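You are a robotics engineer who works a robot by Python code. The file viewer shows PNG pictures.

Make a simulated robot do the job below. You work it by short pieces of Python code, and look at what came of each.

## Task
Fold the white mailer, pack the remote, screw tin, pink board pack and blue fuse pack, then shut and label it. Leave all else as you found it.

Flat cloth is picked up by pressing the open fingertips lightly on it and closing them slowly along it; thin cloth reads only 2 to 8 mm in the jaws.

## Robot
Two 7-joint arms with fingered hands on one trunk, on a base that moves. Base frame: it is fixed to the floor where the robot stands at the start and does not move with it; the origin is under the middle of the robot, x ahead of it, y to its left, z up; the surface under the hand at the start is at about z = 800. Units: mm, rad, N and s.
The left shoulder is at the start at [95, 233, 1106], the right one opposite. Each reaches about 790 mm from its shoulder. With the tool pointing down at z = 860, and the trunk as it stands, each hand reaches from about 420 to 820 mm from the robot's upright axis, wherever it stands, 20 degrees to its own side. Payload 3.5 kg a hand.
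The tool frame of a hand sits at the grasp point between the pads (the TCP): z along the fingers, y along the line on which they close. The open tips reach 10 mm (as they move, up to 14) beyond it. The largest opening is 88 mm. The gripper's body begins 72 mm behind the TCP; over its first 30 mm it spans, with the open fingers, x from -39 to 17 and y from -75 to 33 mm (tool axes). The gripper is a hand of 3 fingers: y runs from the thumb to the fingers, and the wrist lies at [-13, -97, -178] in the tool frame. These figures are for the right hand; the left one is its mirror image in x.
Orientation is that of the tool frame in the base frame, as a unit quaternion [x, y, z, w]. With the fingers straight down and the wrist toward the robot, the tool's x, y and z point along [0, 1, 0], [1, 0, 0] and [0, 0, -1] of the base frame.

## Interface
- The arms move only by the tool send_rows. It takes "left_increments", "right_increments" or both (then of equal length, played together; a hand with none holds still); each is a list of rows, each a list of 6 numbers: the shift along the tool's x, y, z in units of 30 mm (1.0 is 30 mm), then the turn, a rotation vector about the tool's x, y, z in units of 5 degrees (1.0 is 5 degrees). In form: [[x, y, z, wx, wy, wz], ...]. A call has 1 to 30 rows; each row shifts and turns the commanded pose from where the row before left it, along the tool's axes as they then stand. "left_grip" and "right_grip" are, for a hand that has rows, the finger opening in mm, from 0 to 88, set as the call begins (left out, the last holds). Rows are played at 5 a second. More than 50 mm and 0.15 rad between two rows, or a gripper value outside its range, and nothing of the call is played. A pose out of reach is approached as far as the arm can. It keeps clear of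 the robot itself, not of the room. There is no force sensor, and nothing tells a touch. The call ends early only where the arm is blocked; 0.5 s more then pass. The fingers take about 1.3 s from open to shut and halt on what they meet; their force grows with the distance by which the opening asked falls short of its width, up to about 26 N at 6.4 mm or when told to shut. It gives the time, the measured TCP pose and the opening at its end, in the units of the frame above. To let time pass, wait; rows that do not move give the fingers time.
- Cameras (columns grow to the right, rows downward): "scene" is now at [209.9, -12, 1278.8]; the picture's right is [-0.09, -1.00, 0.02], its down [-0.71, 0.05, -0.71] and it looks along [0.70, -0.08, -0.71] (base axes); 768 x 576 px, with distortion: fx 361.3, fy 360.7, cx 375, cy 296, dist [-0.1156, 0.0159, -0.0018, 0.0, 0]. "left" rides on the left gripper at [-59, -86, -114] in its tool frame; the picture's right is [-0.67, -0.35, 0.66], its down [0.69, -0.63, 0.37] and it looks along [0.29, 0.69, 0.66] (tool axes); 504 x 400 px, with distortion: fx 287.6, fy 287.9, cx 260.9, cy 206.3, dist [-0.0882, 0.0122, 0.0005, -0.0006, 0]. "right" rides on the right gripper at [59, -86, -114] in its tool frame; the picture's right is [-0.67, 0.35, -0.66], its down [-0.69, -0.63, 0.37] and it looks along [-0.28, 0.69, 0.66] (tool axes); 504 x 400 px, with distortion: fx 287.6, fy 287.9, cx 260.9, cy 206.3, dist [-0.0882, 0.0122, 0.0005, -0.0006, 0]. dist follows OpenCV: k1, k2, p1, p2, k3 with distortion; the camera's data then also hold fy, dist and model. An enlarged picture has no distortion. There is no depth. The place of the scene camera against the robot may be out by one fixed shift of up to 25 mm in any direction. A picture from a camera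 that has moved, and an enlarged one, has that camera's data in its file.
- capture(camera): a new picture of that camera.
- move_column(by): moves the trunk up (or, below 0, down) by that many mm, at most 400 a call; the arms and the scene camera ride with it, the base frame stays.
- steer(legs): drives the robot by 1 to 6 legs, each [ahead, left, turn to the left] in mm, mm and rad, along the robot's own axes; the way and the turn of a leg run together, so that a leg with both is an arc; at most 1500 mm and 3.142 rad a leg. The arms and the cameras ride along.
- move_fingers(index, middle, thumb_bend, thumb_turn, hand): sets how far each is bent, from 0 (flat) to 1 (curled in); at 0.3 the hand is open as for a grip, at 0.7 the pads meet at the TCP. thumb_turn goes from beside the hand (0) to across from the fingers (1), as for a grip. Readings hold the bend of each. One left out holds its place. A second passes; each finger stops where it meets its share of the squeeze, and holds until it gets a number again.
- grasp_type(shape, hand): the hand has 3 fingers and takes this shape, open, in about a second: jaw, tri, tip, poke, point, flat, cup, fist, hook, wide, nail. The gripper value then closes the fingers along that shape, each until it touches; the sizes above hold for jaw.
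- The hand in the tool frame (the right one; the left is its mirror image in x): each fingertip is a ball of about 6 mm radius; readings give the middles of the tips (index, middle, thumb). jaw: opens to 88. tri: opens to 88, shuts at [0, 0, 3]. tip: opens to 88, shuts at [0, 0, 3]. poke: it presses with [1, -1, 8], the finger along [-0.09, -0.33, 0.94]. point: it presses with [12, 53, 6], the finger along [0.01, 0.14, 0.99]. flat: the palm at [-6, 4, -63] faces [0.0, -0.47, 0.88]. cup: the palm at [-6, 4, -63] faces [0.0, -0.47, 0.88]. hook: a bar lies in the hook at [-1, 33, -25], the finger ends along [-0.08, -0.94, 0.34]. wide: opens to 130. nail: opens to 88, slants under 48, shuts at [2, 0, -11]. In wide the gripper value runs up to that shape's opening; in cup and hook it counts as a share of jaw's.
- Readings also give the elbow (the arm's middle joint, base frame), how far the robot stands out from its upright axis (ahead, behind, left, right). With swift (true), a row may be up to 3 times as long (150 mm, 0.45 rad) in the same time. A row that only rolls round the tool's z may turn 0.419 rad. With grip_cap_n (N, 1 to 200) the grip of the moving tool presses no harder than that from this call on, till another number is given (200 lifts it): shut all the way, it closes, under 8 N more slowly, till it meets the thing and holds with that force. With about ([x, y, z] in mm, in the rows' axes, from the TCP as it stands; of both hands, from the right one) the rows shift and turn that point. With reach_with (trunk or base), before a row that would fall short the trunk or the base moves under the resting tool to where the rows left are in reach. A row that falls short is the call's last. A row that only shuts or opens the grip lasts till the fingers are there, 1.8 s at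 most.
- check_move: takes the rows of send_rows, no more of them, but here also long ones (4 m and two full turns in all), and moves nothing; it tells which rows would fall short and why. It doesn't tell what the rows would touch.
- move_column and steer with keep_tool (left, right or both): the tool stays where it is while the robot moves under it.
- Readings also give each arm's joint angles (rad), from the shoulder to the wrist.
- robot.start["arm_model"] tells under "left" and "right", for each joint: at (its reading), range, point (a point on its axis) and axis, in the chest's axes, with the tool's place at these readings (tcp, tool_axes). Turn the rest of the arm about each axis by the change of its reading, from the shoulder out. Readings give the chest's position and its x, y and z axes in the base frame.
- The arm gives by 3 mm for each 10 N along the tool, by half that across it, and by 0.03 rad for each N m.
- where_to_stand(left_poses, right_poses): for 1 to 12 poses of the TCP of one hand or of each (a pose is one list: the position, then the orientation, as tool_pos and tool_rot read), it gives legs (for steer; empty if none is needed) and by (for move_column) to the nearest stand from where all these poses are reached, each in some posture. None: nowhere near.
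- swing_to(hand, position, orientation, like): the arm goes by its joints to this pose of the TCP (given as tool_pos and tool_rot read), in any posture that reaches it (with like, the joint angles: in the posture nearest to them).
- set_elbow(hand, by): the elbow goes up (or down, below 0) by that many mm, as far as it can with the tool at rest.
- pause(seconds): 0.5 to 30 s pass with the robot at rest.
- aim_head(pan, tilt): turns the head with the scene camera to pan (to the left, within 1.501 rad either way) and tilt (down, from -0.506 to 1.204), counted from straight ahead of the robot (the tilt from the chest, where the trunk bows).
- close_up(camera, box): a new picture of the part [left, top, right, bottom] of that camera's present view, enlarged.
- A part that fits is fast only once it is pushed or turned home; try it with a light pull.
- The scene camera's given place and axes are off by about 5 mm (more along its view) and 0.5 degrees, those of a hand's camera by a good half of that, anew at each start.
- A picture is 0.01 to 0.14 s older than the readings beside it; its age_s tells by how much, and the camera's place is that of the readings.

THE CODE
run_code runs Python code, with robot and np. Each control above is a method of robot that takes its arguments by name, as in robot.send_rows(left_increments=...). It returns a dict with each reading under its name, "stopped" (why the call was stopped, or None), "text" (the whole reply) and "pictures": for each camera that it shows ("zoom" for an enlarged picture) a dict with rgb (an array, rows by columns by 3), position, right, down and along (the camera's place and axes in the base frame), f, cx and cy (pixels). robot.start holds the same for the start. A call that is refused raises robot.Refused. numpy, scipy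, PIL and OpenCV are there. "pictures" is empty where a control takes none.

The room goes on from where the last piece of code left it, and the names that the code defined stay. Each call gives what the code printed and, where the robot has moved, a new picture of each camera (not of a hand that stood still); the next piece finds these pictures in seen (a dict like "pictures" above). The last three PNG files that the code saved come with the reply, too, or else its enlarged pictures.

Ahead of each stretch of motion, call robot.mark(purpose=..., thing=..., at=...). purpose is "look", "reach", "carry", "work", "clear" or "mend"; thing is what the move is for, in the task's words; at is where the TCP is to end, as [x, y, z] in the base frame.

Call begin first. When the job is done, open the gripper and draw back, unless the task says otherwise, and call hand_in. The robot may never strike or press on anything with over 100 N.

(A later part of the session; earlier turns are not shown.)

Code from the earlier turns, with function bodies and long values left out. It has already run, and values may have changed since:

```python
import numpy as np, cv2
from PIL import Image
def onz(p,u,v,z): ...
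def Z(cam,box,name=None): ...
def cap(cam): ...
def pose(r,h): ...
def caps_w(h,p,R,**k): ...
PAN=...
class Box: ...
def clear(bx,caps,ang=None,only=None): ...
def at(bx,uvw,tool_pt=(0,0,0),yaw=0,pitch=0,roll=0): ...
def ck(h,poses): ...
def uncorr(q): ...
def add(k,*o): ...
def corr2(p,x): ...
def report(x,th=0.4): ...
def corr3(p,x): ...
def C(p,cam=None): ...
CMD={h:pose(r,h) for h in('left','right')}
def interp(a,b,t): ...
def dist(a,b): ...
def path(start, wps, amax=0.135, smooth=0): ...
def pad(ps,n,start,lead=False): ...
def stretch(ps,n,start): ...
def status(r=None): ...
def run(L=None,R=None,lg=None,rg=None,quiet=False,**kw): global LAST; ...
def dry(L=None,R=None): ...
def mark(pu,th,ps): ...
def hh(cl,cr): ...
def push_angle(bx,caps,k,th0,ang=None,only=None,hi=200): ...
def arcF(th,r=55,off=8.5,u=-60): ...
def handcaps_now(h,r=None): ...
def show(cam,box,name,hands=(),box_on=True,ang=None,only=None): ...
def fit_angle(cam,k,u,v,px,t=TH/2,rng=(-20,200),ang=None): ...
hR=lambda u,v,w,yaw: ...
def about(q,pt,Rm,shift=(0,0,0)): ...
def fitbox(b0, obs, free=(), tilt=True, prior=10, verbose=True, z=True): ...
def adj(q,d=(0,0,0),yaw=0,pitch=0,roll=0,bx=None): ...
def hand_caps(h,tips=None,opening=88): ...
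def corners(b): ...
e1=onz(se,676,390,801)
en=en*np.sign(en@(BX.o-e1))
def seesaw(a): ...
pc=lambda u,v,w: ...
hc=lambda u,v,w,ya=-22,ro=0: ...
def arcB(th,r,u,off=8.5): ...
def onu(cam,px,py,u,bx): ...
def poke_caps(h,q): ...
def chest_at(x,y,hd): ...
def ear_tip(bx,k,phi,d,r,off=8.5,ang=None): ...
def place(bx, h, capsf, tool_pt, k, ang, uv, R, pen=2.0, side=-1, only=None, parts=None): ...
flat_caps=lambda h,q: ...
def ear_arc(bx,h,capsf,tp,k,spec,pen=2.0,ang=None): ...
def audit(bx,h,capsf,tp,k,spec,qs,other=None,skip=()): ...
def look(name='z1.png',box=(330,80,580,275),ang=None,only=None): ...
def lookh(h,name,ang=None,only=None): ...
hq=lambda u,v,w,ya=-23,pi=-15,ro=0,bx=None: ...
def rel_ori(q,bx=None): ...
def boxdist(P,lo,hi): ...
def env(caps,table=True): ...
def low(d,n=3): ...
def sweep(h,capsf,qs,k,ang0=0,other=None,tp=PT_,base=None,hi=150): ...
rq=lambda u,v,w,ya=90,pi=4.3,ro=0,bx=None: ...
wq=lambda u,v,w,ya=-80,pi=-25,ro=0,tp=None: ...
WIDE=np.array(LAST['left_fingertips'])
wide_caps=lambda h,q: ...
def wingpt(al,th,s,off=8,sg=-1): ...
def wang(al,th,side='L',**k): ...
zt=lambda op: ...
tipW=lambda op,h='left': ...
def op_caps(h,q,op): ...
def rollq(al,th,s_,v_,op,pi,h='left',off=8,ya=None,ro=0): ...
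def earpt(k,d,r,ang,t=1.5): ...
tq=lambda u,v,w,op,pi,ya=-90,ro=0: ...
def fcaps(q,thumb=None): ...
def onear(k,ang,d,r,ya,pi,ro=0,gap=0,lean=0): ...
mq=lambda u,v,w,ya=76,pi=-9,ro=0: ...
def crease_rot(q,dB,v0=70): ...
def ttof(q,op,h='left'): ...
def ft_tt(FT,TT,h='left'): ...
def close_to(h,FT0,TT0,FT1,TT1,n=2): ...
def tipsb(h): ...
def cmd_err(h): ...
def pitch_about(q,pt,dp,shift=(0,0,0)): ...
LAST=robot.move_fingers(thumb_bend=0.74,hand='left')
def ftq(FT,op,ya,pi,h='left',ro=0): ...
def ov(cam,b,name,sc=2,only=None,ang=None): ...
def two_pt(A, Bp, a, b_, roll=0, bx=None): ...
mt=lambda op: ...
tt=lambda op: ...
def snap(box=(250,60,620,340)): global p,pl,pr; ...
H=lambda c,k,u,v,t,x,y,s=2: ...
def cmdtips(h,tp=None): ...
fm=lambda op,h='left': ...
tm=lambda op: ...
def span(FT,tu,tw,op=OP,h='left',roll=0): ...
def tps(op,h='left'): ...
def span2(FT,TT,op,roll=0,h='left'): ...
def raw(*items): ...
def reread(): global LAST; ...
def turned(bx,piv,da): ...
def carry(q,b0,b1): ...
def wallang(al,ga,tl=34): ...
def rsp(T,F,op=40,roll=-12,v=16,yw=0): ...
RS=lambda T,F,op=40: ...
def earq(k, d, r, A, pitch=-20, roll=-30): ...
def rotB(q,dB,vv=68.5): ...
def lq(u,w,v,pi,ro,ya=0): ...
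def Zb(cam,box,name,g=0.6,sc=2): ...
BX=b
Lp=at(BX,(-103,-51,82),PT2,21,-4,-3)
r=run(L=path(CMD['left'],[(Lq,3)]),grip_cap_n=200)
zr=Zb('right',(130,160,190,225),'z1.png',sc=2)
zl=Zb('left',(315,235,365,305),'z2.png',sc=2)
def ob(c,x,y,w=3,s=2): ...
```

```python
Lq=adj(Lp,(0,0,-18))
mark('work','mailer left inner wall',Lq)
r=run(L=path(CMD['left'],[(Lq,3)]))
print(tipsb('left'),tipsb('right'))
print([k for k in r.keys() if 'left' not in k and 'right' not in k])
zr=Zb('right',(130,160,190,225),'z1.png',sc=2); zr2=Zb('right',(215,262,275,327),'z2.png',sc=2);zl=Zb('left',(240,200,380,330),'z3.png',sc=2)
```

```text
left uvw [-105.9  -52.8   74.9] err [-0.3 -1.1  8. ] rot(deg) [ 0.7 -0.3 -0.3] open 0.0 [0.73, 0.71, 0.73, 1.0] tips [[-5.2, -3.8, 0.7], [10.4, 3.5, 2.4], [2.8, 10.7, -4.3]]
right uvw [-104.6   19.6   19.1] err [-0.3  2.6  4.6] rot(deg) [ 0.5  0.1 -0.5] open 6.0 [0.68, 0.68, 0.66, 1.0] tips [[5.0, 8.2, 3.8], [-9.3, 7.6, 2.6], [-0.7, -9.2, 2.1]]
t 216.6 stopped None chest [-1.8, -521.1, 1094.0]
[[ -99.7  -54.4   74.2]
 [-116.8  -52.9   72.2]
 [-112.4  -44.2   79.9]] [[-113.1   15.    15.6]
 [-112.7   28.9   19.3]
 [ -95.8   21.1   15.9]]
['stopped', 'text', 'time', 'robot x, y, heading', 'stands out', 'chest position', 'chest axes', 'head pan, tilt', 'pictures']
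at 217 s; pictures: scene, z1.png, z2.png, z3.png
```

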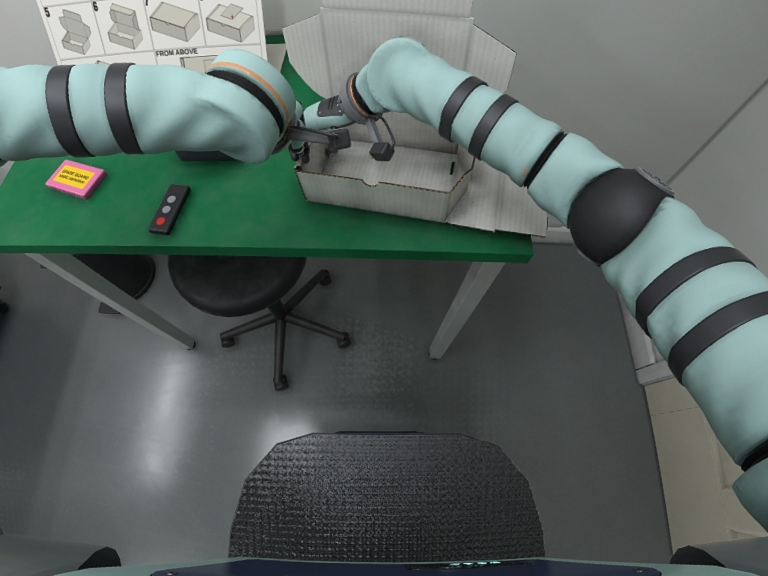

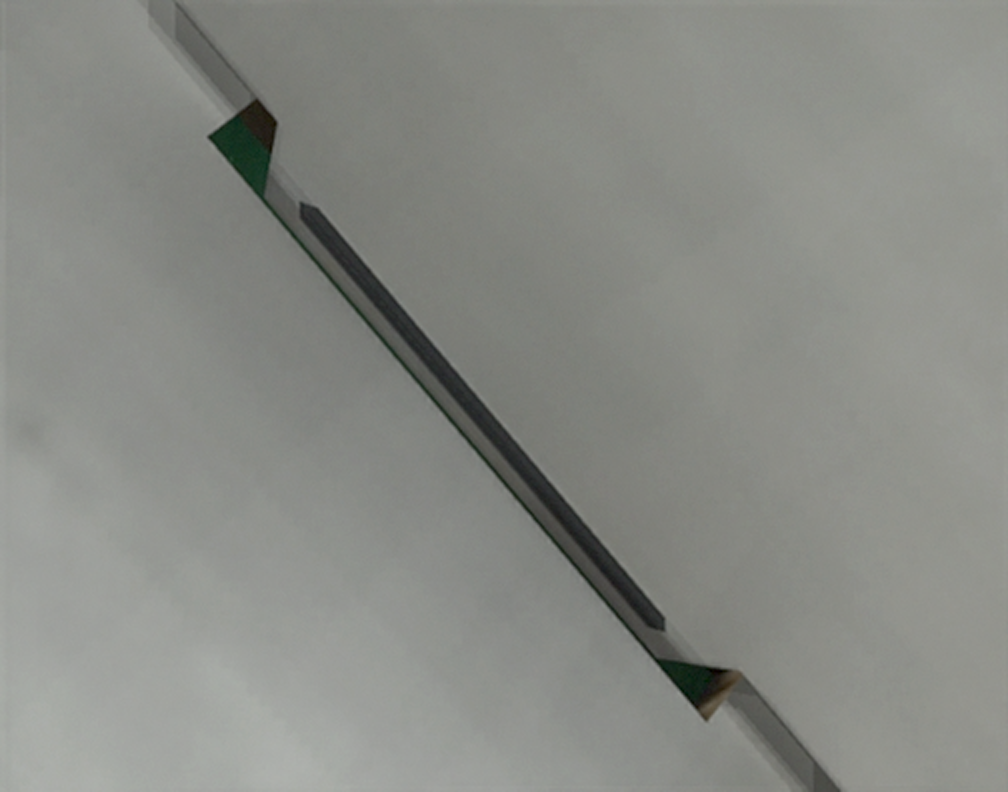

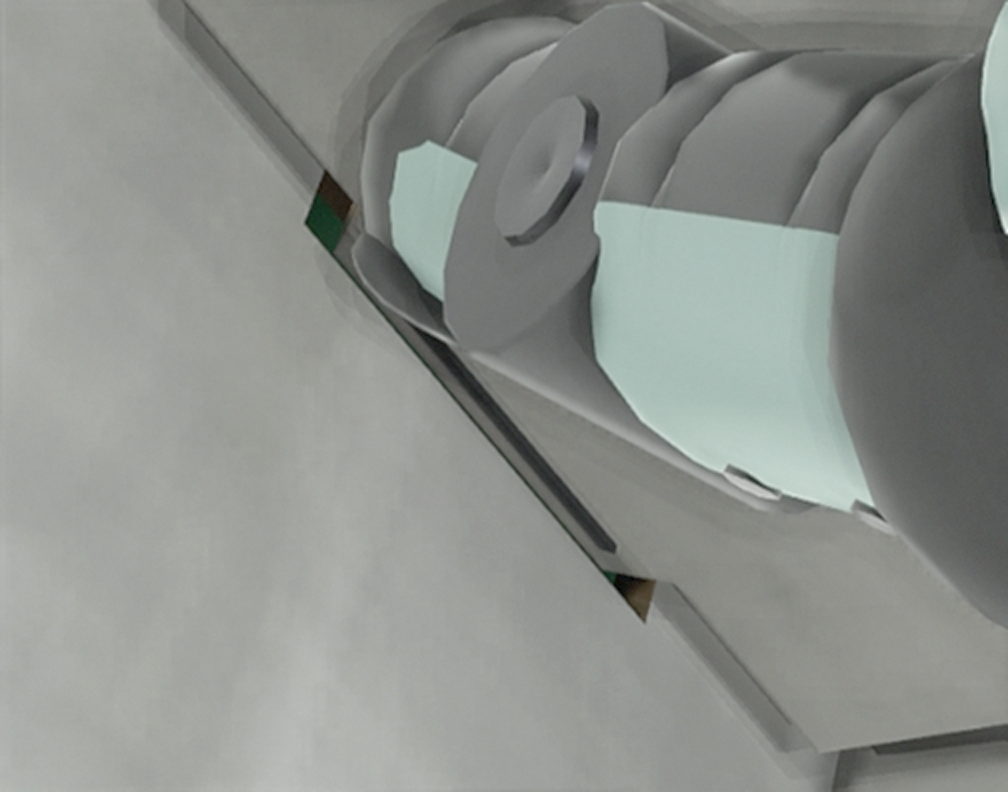

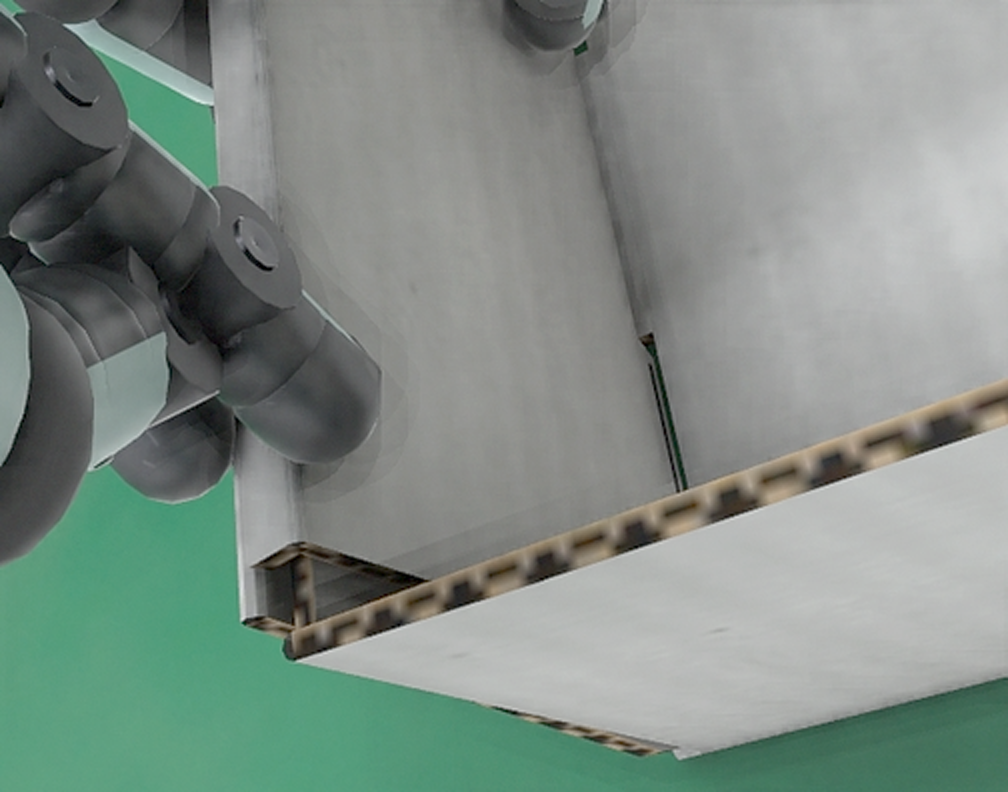

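```python
import linecache
for k,v in PAN.items():
    if 'L' not in k: print(k,v[0],v[1],v[2],np.array(v[3]).round(1).tolist())
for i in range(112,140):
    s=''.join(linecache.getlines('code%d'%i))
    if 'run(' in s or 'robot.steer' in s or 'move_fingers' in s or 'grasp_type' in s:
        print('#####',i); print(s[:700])
```

```text
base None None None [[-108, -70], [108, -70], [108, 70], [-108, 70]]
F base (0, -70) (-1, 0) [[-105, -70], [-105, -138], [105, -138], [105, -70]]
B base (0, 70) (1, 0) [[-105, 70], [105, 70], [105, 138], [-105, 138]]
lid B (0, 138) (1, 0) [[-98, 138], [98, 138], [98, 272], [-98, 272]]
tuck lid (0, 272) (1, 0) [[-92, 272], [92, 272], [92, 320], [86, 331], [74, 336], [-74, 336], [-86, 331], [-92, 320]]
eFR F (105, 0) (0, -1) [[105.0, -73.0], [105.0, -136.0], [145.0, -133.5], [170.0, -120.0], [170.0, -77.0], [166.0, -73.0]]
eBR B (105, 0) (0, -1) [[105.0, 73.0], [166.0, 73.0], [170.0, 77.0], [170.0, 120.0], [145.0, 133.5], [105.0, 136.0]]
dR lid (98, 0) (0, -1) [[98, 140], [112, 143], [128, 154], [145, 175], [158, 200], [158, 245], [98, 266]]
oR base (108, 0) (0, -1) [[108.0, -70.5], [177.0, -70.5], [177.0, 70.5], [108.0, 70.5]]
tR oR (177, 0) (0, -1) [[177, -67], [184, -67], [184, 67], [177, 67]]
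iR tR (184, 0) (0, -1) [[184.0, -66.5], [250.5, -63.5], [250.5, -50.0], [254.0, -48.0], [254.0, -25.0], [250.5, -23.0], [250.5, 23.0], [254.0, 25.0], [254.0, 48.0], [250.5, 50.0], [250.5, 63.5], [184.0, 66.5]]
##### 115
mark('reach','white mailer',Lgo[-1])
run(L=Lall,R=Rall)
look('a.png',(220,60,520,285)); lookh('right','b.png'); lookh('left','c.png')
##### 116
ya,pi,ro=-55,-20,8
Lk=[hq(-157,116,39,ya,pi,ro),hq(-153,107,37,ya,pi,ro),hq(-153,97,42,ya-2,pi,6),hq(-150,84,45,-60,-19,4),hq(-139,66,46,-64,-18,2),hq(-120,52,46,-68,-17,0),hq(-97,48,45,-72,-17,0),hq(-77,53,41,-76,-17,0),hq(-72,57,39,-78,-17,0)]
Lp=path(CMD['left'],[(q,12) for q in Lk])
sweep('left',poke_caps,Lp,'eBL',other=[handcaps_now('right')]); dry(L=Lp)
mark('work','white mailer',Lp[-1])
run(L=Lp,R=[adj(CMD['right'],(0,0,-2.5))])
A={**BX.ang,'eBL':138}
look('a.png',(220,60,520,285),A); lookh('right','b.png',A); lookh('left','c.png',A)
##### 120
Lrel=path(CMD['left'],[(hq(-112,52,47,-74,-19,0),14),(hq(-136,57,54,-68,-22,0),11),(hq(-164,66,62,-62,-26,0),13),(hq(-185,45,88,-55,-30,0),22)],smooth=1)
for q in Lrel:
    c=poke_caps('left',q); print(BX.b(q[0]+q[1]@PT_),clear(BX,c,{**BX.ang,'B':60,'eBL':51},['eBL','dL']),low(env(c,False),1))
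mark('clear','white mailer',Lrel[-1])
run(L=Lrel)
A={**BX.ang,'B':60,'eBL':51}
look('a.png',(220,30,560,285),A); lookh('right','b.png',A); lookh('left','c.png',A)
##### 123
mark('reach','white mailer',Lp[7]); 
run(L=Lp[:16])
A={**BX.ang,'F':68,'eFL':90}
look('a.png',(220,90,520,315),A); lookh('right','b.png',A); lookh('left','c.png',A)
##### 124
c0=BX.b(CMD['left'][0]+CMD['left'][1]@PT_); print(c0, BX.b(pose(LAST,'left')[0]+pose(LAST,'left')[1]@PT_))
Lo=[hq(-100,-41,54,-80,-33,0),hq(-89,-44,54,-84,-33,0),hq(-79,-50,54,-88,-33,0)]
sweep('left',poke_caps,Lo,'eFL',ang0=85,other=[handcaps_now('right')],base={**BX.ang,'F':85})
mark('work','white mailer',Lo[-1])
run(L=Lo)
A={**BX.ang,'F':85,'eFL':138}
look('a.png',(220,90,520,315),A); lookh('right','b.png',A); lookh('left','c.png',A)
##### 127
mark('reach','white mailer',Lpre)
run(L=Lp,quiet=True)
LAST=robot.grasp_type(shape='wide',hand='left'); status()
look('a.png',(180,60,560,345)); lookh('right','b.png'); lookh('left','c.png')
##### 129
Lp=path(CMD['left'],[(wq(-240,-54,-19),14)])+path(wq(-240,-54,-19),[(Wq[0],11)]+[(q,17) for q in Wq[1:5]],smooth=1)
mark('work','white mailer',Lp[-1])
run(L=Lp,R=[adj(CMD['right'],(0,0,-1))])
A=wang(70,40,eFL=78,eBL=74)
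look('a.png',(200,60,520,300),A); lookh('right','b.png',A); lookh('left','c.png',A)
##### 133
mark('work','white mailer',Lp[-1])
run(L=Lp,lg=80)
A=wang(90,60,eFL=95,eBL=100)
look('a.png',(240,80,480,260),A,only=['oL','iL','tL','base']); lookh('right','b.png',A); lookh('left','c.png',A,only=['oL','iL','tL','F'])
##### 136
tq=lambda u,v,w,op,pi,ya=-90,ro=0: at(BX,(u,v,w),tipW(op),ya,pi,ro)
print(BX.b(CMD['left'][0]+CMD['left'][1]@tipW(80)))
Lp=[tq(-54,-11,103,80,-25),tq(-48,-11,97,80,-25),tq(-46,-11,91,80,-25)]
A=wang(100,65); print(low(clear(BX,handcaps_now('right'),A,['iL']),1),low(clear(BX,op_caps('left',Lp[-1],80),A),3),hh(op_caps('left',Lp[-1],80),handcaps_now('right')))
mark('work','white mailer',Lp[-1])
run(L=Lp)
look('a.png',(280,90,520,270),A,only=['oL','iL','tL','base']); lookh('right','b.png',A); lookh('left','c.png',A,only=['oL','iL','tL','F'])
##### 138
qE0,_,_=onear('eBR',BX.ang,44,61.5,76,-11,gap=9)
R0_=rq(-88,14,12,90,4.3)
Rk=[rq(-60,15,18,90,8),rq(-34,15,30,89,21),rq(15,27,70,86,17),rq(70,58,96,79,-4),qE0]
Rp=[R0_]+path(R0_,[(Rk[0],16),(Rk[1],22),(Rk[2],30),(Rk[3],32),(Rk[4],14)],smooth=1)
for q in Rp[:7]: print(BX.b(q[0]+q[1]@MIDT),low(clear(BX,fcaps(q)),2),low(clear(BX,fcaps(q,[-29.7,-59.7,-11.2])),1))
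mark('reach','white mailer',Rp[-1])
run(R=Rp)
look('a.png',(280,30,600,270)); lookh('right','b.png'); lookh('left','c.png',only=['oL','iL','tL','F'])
at 217 s; pictures: none, as the robot has not moved
```

```python
La=adj(Lp,(0,0,4)); Lw=adj(Lp,(-38,-42,34),roll=0)
PL=path(CMD['left'],[(La,12),(Lw,24)],smooth=1)
print(ck('left',PL),[hh(caps_w('left',*q,tips=tps(30)),handcaps_now('right')) for q in PL])
mark('clear','mailer left inner wall',Lw)
run(L=PL)
print(tipsb('left'),tipsb('right'))
zr=Zb('right',(130,160,190,225),'z1.png',sc=2); zr2=Zb('right',(215,262,275,327),'z2.png',sc=2); p=Z('scene',(250,60,620,340),'z3.png')
```

```text
every row is in reach [(8.8, 'idx', 'palm'), (15.1, 'idx', 'palm'), (29.0, 'idx', 'palm'), (48.1, 'idxtip', 'palm'), (68.1, 'idxtip', 'palm')]
left uvw [-145.4  -92.3  117. ] err [-1.8  1.4 -1.9] rot(deg) [-0.  -0.3 -0.5] open 0.0 [0.73, 0.71, 0.73, 1.0] tips [[-3.2, -4.7, 0.0], [11.2, 2.6, 2.1], [2.8, 10.7, -4.3]]
right uvw [-104.5   20.4   18.7] err [-0.2  3.3  4.2] rot(deg) [ 0.2 -0.1 -0.5] open 6.3 [0.68, 0.69, 0.66, 1.0] tips [[4.9, 7.7, 3.4], [-9.3, 7.6, 2.6], [-0.7, -9.2, 2.1]]
t 218.1 stopped None chest [2.3, -521.9, 1094.8]
[[-140.7  -95.5  116.9]
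 [-156.7  -93.5  114.4]
 [-151.9  -83.6  121.8]] [[-112.5   15.8   15.6]
 [-112.6   29.6   18.8]
 [ -95.7   21.9   15.5]]
at 218 s; pictures: scene, left, z1.png, z2.png, z3.png
```

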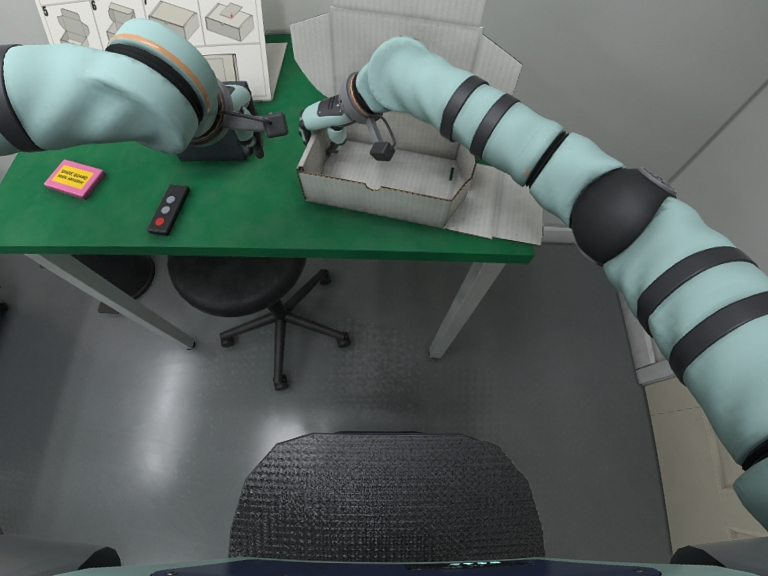

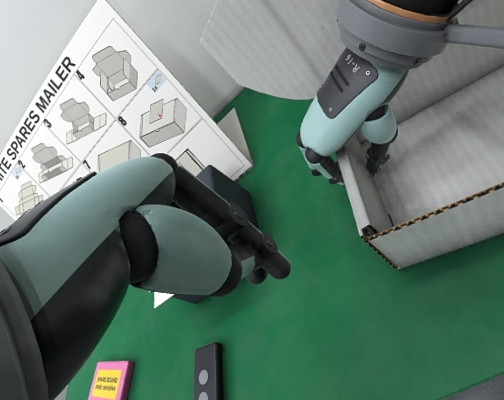

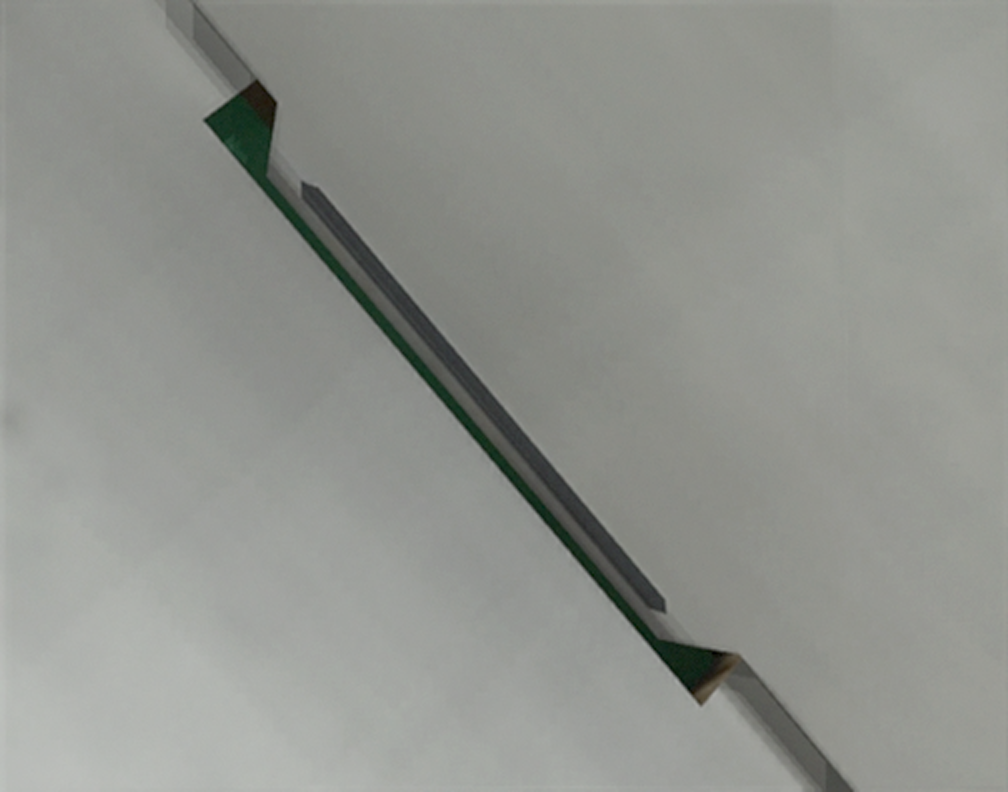

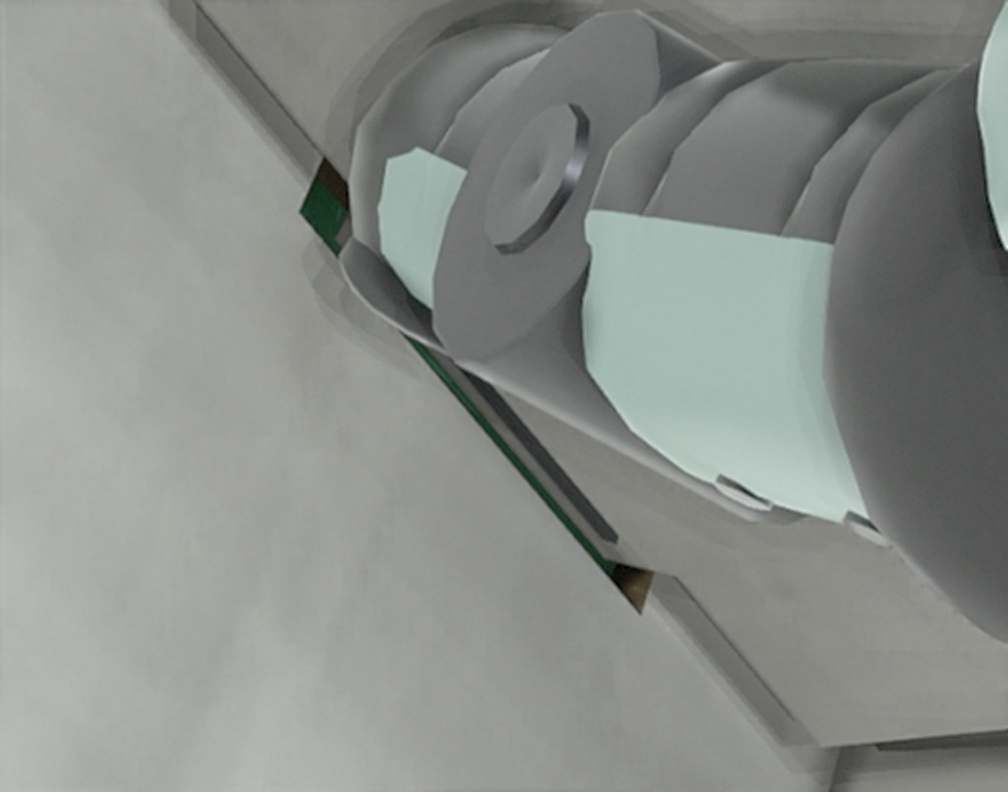

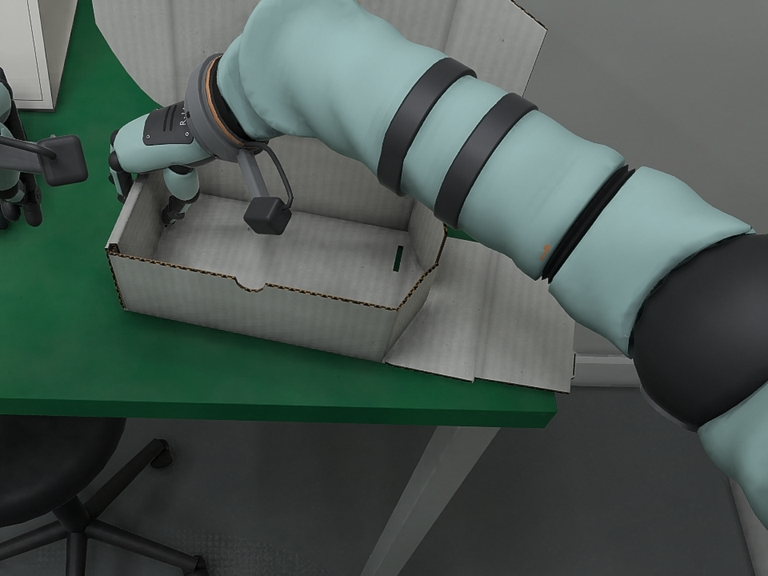

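```python
za=Zb('scene',(290,130,430,235),'z1.png',g=0.8,sc=1); zb=Zb('scene',(425,150,565,255),'z2.png',g=0.8,sc=1); pl=cap('left'); Image.fromarray(cv2.resize(pl['rgb'],None,fx=2,fy=2,interpolation=cv2.INTER_CUBIC)).save('z3.png')
print(e1,en)
```

```text
[ 405.1 -749.2  801. ] [ 1. -0.  0.]
at 218 s; pictures: z1.png, z2.png, z3.png
```

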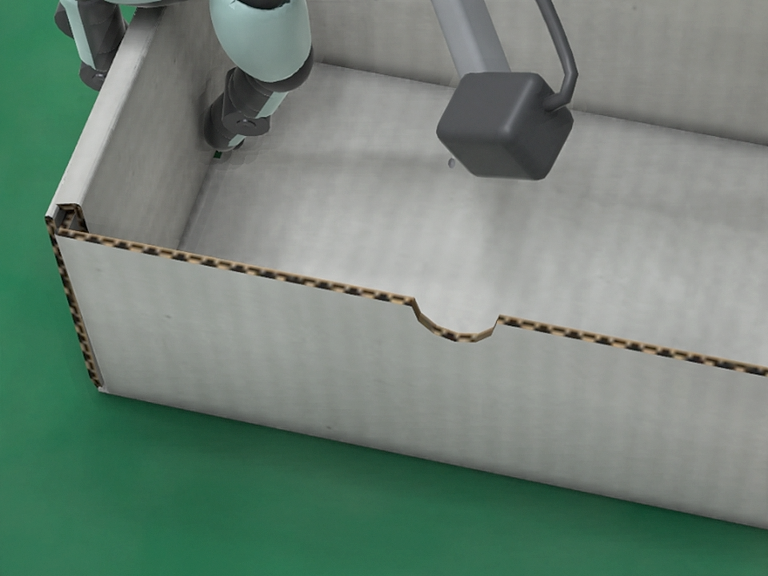

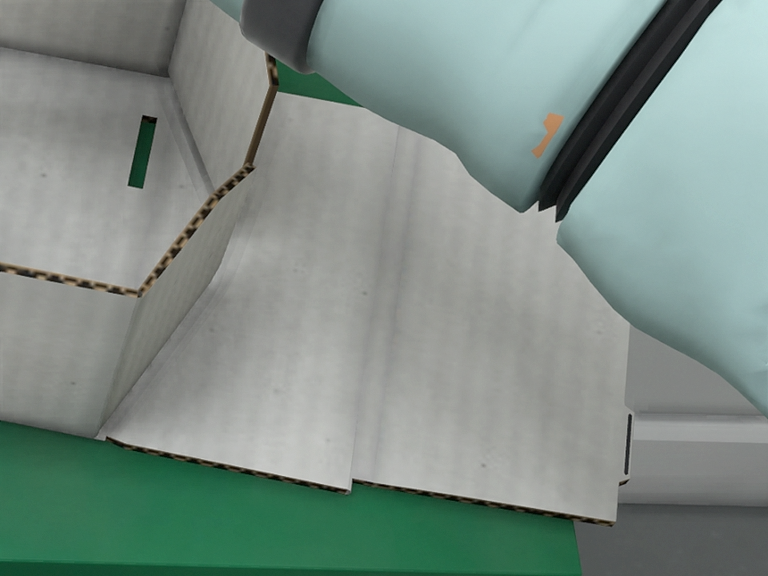

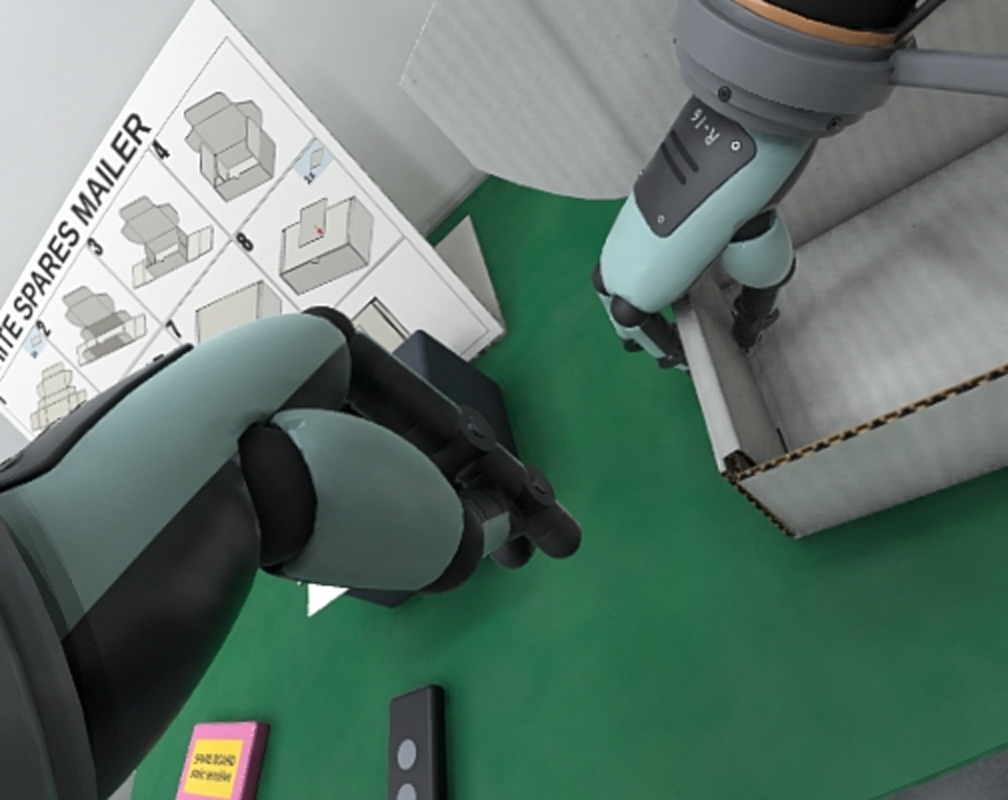

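```python
np.set_printoptions(precision=2,suppress=True)
obs=[H(za,'F',-105,-138,1.5,60,233,1),H(za,'base',-102,22.3,3,216,158,1),H(zb,'F',105,-138,1.5,139,293,1),H(zb,'base',102,51,3,149,116,1),H(zb,'base',102,22.3,3,136,188,1),H(zb,'oR',178.8,-70.3,1.5,350,491,1),H(zb,'iR',251.6,-63.3,1.5,616,523,1),H(zb,'eFR',170.3,-120.5,1.5,249,167,1),H(zb,'eBR',170.3,120.5,1.5,275,86,1),H(zb,'eBR',170.3,77,1.5,250,165,1),
H(pl,'F',-105,-138,1.5,734,478),H(pl,'base',-102,-22.3,3,778,430)]
b=fitbox(BX,obs,free=('F','B','eFR','eBR'),tilt=False,z=False)
print(onz(zb,574,522,801),onz(zb,580,560,801),en)
print([b.b(pose(LAST,'right')[0]+pose(LAST,'right')[1]@t) for t in LAST['right_fingertips']])
```

```text
o [ 547.91 -530.81  801.  ] rel [1.3  3.32 0.  ] hd -14.1 tilt [0. 0. 0.] {'oL': 89.0, 'tL': 62.0, 'iL': 119.0, 'F': 87.6, 'B': 83.6, 'eBR': 64.1, 'eFR': 69.0, 'lid': -3.0, 'dR': 22.0, 'oR': 0.0, 'eFL': 90.0, 'eBL': 90.0}
res [ 1.85  1.14  0.45  0.32  0.45  0.38  1.17  0.42  2.69 12.93  2.78  3.68]
[ 426.34 -749.44  801.  ] [ 413.95 -748.83  801.  ] [ 1.   -0.05  0.  ]
[array([-113.63,   13.63,   15.59]), array([-113.61,   27.48,   18.83]), array([-96.79,  19.56,  15.51])]
at 218 s; pictures: none, as the robot has not moved
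```

```python
np.set_printoptions(precision=1,suppress=True)
BX=Box(np.array([547.,-530.3,801.]),-14.1); BX.ang={**b.ang,'tL':86,'iL':94,'oL':90,'eBR':66}
BT=Box(np.array([527.,-541,801.]),-3); BT.ang=dict(BX.ang)
R0=adj(CMD['right'],(0,1,3.6)); R1=carry(R0,BX,BT); print(R0[0],R1[0])
def earL(u,w,roll=-50,op=58,dv=0,bx=None,dw=0.8):
    tp=tps(op); return two_pt((u,35+dv,w+dw),(u,-35+dv,w-dw),tp[1],tp[2],roll,bx=bx)
for u,w in ((124,78),(124,70),(107,70),(107,65)):
    q=earL(u,w,bx=BT); c=caps_w('left',*q,tips=tps(58)); print(BT.b(q[0]),[BT.b(q[0]+q[1]@t) for t in tps(58)],low(clear(BT,c,{**BT.ang,'eFR':69 if u>120 else 92,'eBR':66 if u>120 else 92}),4))
print(ck('left',[earL(-140,120,bx=BT,dv=-70),earL(0,100,bx=BT),earL(124,80,bx=BT),earL(107,65,bx=BT),earL(0,9,-18,bx=BT)]))
WIDER=WIDE*[-1,1,1]; WTR=WIDER[:2].mean(0)
wr=lambda u,v,w,ya=80,pi=-25,ro=0,bx=None: at(bx or BX,(u,v,w),WTR,ya,pi,ro)
for ya in (70,80,90):
  print(ya,ck('right',[R1,adj(R1,(0,0,80)),wr(200,0,110,ya,bx=BT),wr(270,0,-19,ya,bx=BT),wr(242,0,-19,ya,bx=BT),wr(150,0,120,ya,bx=BT)]))
```

```text
[ 588.9 -432.4  819.1] [ 549.3 -436.8  819.1]
[124.1  -0.7  83.9] [array([133. ,  32.9,  89.4]), array([124. ,  35. ,  78.8]), array([124. , -34.8,  77.2])] [('eFR', 4.8, 'thumbtip'), ('eBR', 5.3, 'midtip'), ('dR', 25.3, 'mid'), ('F', 27.0, 'thumb')]
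[124.1  -0.7  75.9] [array([133. ,  32.9,  81.4]), array([124. ,  35. ,  70.8]), array([124. , -34.8,  69.2])] [('eFR', -2.2, 'thumbtip'), ('eBR', -2.1, 'midtip'), ('F', 23.0, 'thumb'), ('dR', 25.6, 'mid')]
[107.1  -0.7  75.9] [array([116. ,  32.9,  81.4]), array([107. ,  35. ,  70.8]), array([107. , -34.8,  69.2])] [('eBR', -3.4, 'midtip'), ('eFR', -3.4, 'thumbtip'), ('F', 23.0, 'thumb'), ('dR', 29.8, 'idxtip')]
[107.1  -0.7  70.9] [array([116. ,  32.9,  76.4]), array([107. ,  35. ,  65.8]), array([107. , -34.8,  64.2])] [('eFR', -7.3, 'thumb'), ('eBR', -4.5, 'midtip'), ('F', 21.3, 'thumb'), ('dR', 29.6, 'idx')]
left hand would fall short: row 2, 3, 4, 5 (row 2: the arm would meet the other arm; short by 23.0 mm and 0.0 rad; another posture of the arm reaches the last pose; with reach_with the robot looks for a place from which the rows a
70 every row is in reach
80 every row is in reach
90 every row is in reach
at 218 s; pictures: scene
```

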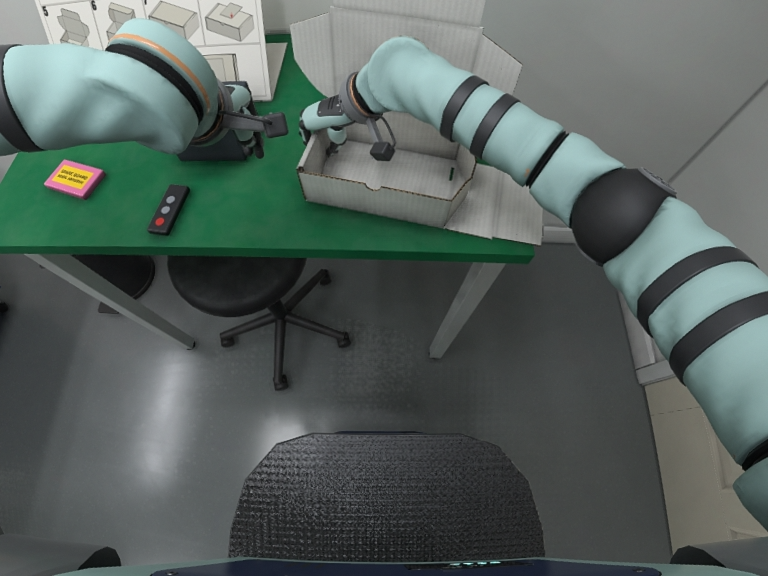

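```python
dry(L=[CMD['left']]*3+[earL(-140,120,bx=BT,dv=-70),earL(0,100,bx=BT),earL(124,80,bx=BT),earL(107,65,bx=BT),earL(0,9,-18,bx=BT)],R=[R1,adj(R1,(0,0,80)),wr(200,0,110,80,bx=BT),wr(270,0,-19,80,bx=BT)])
PR=[R0]+path(R0,[(R1,7)])
Ls=earL(-172,118,-40,bx=BT,dv=-72)
PL=path(CMD['left'],[(Ls,10)]); print(len(PL),len(PR))
n=max(len(PL),len(PR))
print([hh(caps_w('left',*a,tips=tps(58)),caps_w('right',*b_,tips=tps(6,'right')))[0] for a,b_ in zip(pad(PL,n,CMD['left']),pad(PR,n,CMD['right']))],low(env(caps_w('left',*Ls,tips=tps(58))),2),low(clear(BT,caps_w('left',*Ls,tips=tps(58))),2))
mark('work','mailer: draw it square',R1)
run(L=PL,R=PR,lg=58)
BX=BT
snap()
```

```text
8 rows; ['every row is in reach']
6 7
[61.5, 60.1, 59.0, 58.3, 57.9, 57.8, 54.9] [('label', 93.5, 'mid'), ('disp', 104.1, 'mid')] [('tL', 70.5, 'idxtip'), ('oL', 70.7, 'idxtip')]
left uvw [-140.1 -120.4  121.5] err [-1.6  0.7 -2.3] rot(deg) [ 0.1 -0.2 -0.2] open 56.9 [0.43, 0.43, 0.46, 0.99] tips [[-4.5, 35.1, 4.3], [8.8, 35.3, 3.3], [1.2, -35.0, 1.6]]
right uvw [-91.5 -16.2  19.6] err [-0.3  4.4  1.5] rot(deg) [ 0.2 -0.1 -0.3] open 6.0 [0.67, 0.69, 0.66, 1.0] tips [[4.7, 7.6, 4.5], [-9.3, 7.6, 2.6], [-0.7, -9.2, 2.1]]
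t 220.7 stopped None chest [2.2, -521.5, 1096.4]
at 221 s; pictures: scene, right, left, z1.png, z2.png, z3.png
```

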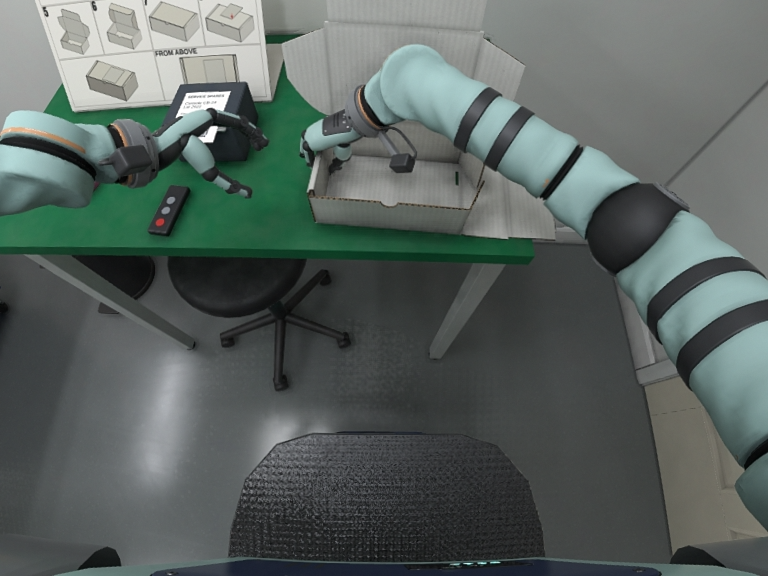

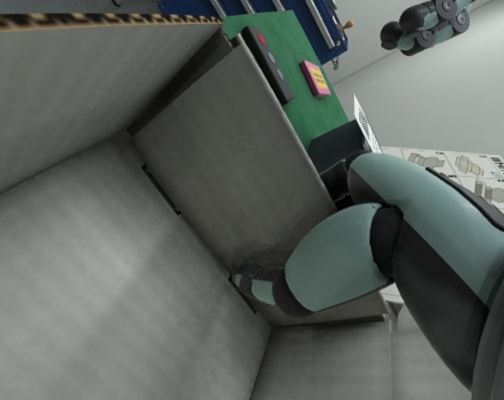

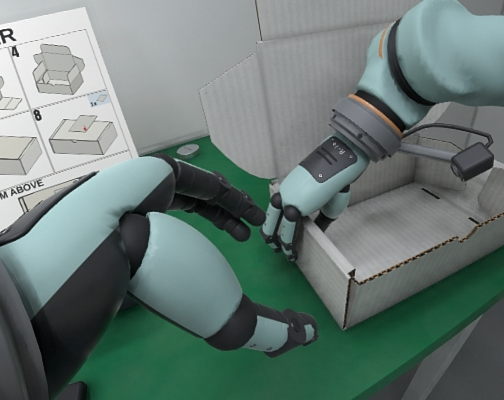

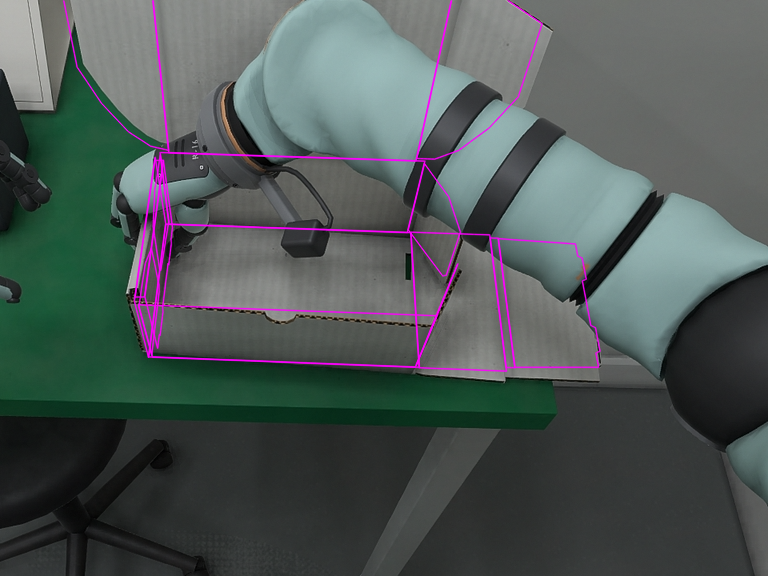

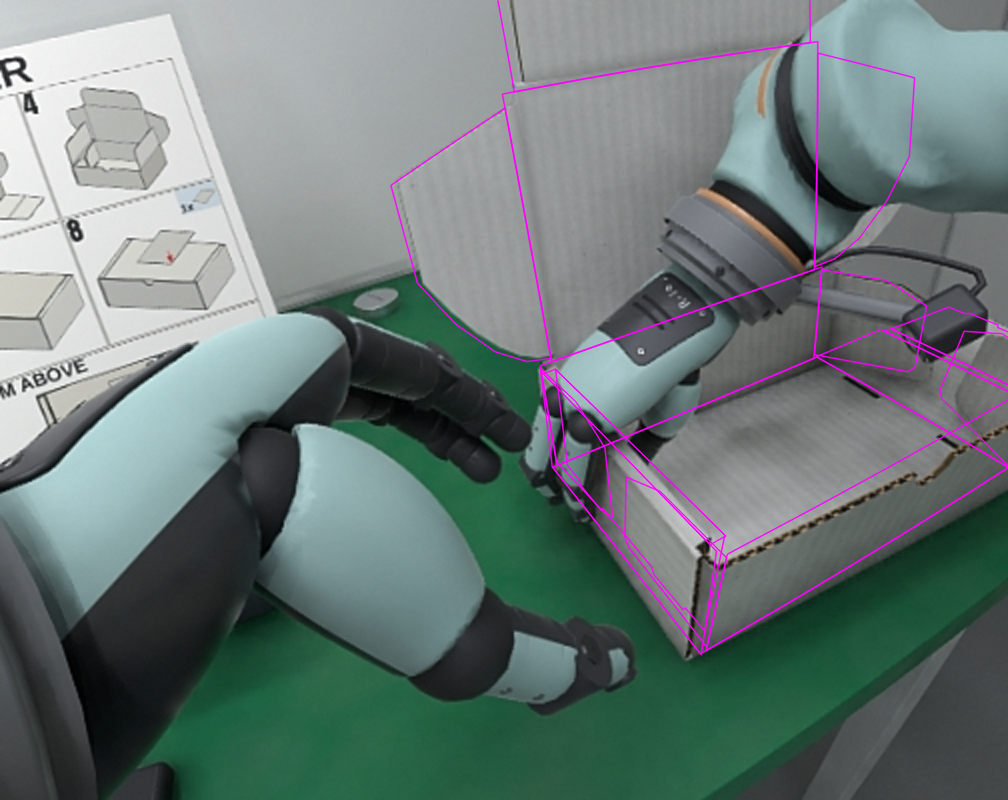

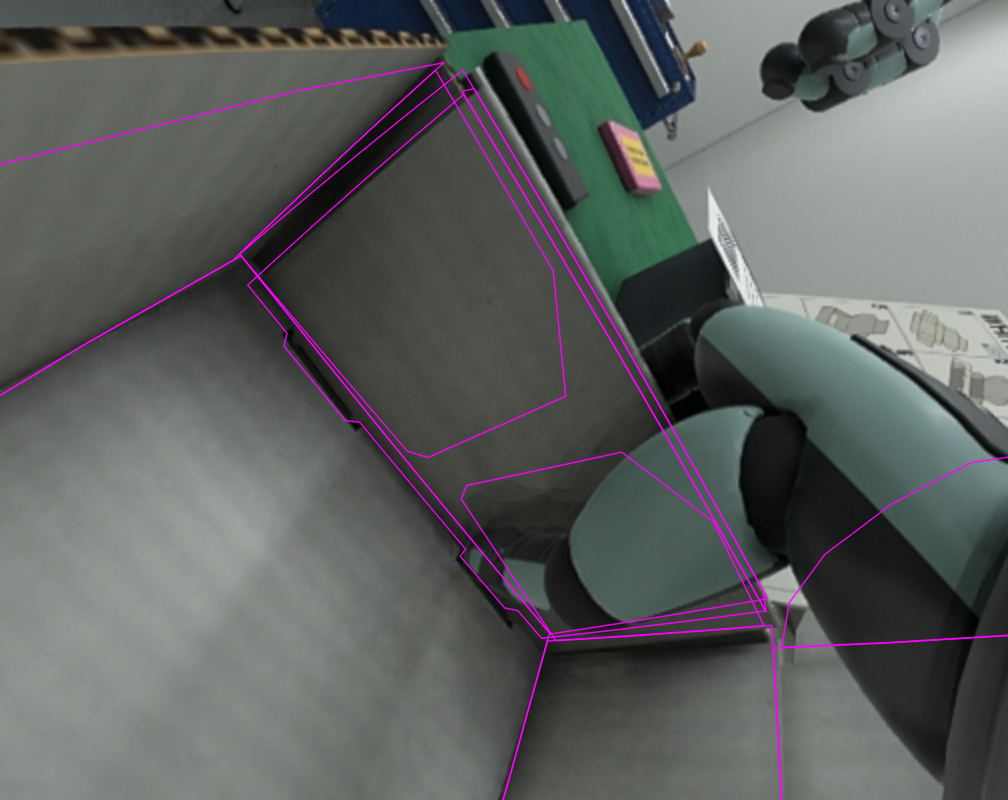

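```python
R2=adj(CMD['right'],(3,-8,82))
mark('clear','mailer left wall',R2)
run(R=[CMD['right']],rg=34,grip_cap_n=200)
print(tipsb('right'))
zr=Zb('right',(125,150,200,225),'z1.png',sc=2); zr2=Zb('right',(205,255,295,335),'z2.png',sc=2); zl=Zb('left',(290,200,400,335),'z3.png',sc=2,g=0.9)
```

```text
left uvw [-172.4  -71.7  121.5] err [-1.5  1.  -2.3] rot(deg) [ 0.  -0.2 -0.2] open 56.9 [0.43, 0.43, 0.46, 0.99] tips [[-4.5, 35.1, 4.3], [8.8, 35.3, 3.3], [1.2, -35.0, 1.6]]
right uvw [-105.2   20.1   18. ] err [-0.   3.3 -0.1] rot(deg) [ 0.2 -0.1 -0.4] open 40.7 [0.55, 0.54, 0.5, 1.0] tips [[5.3, 22.5, 3.1], [-8.9, 23.7, 3.6], [0.8, -32.4, 3.0]]
t 222.4 stopped None chest [2.2, -521.7, 1096.4]
[[-127.8   14.5   17.1]
 [-129.3   28.5   19.3]
 [ -73.5   21.1   10.5]]
at 223 s; pictures: scene, right, z1.png, z2.png, z3.png
```

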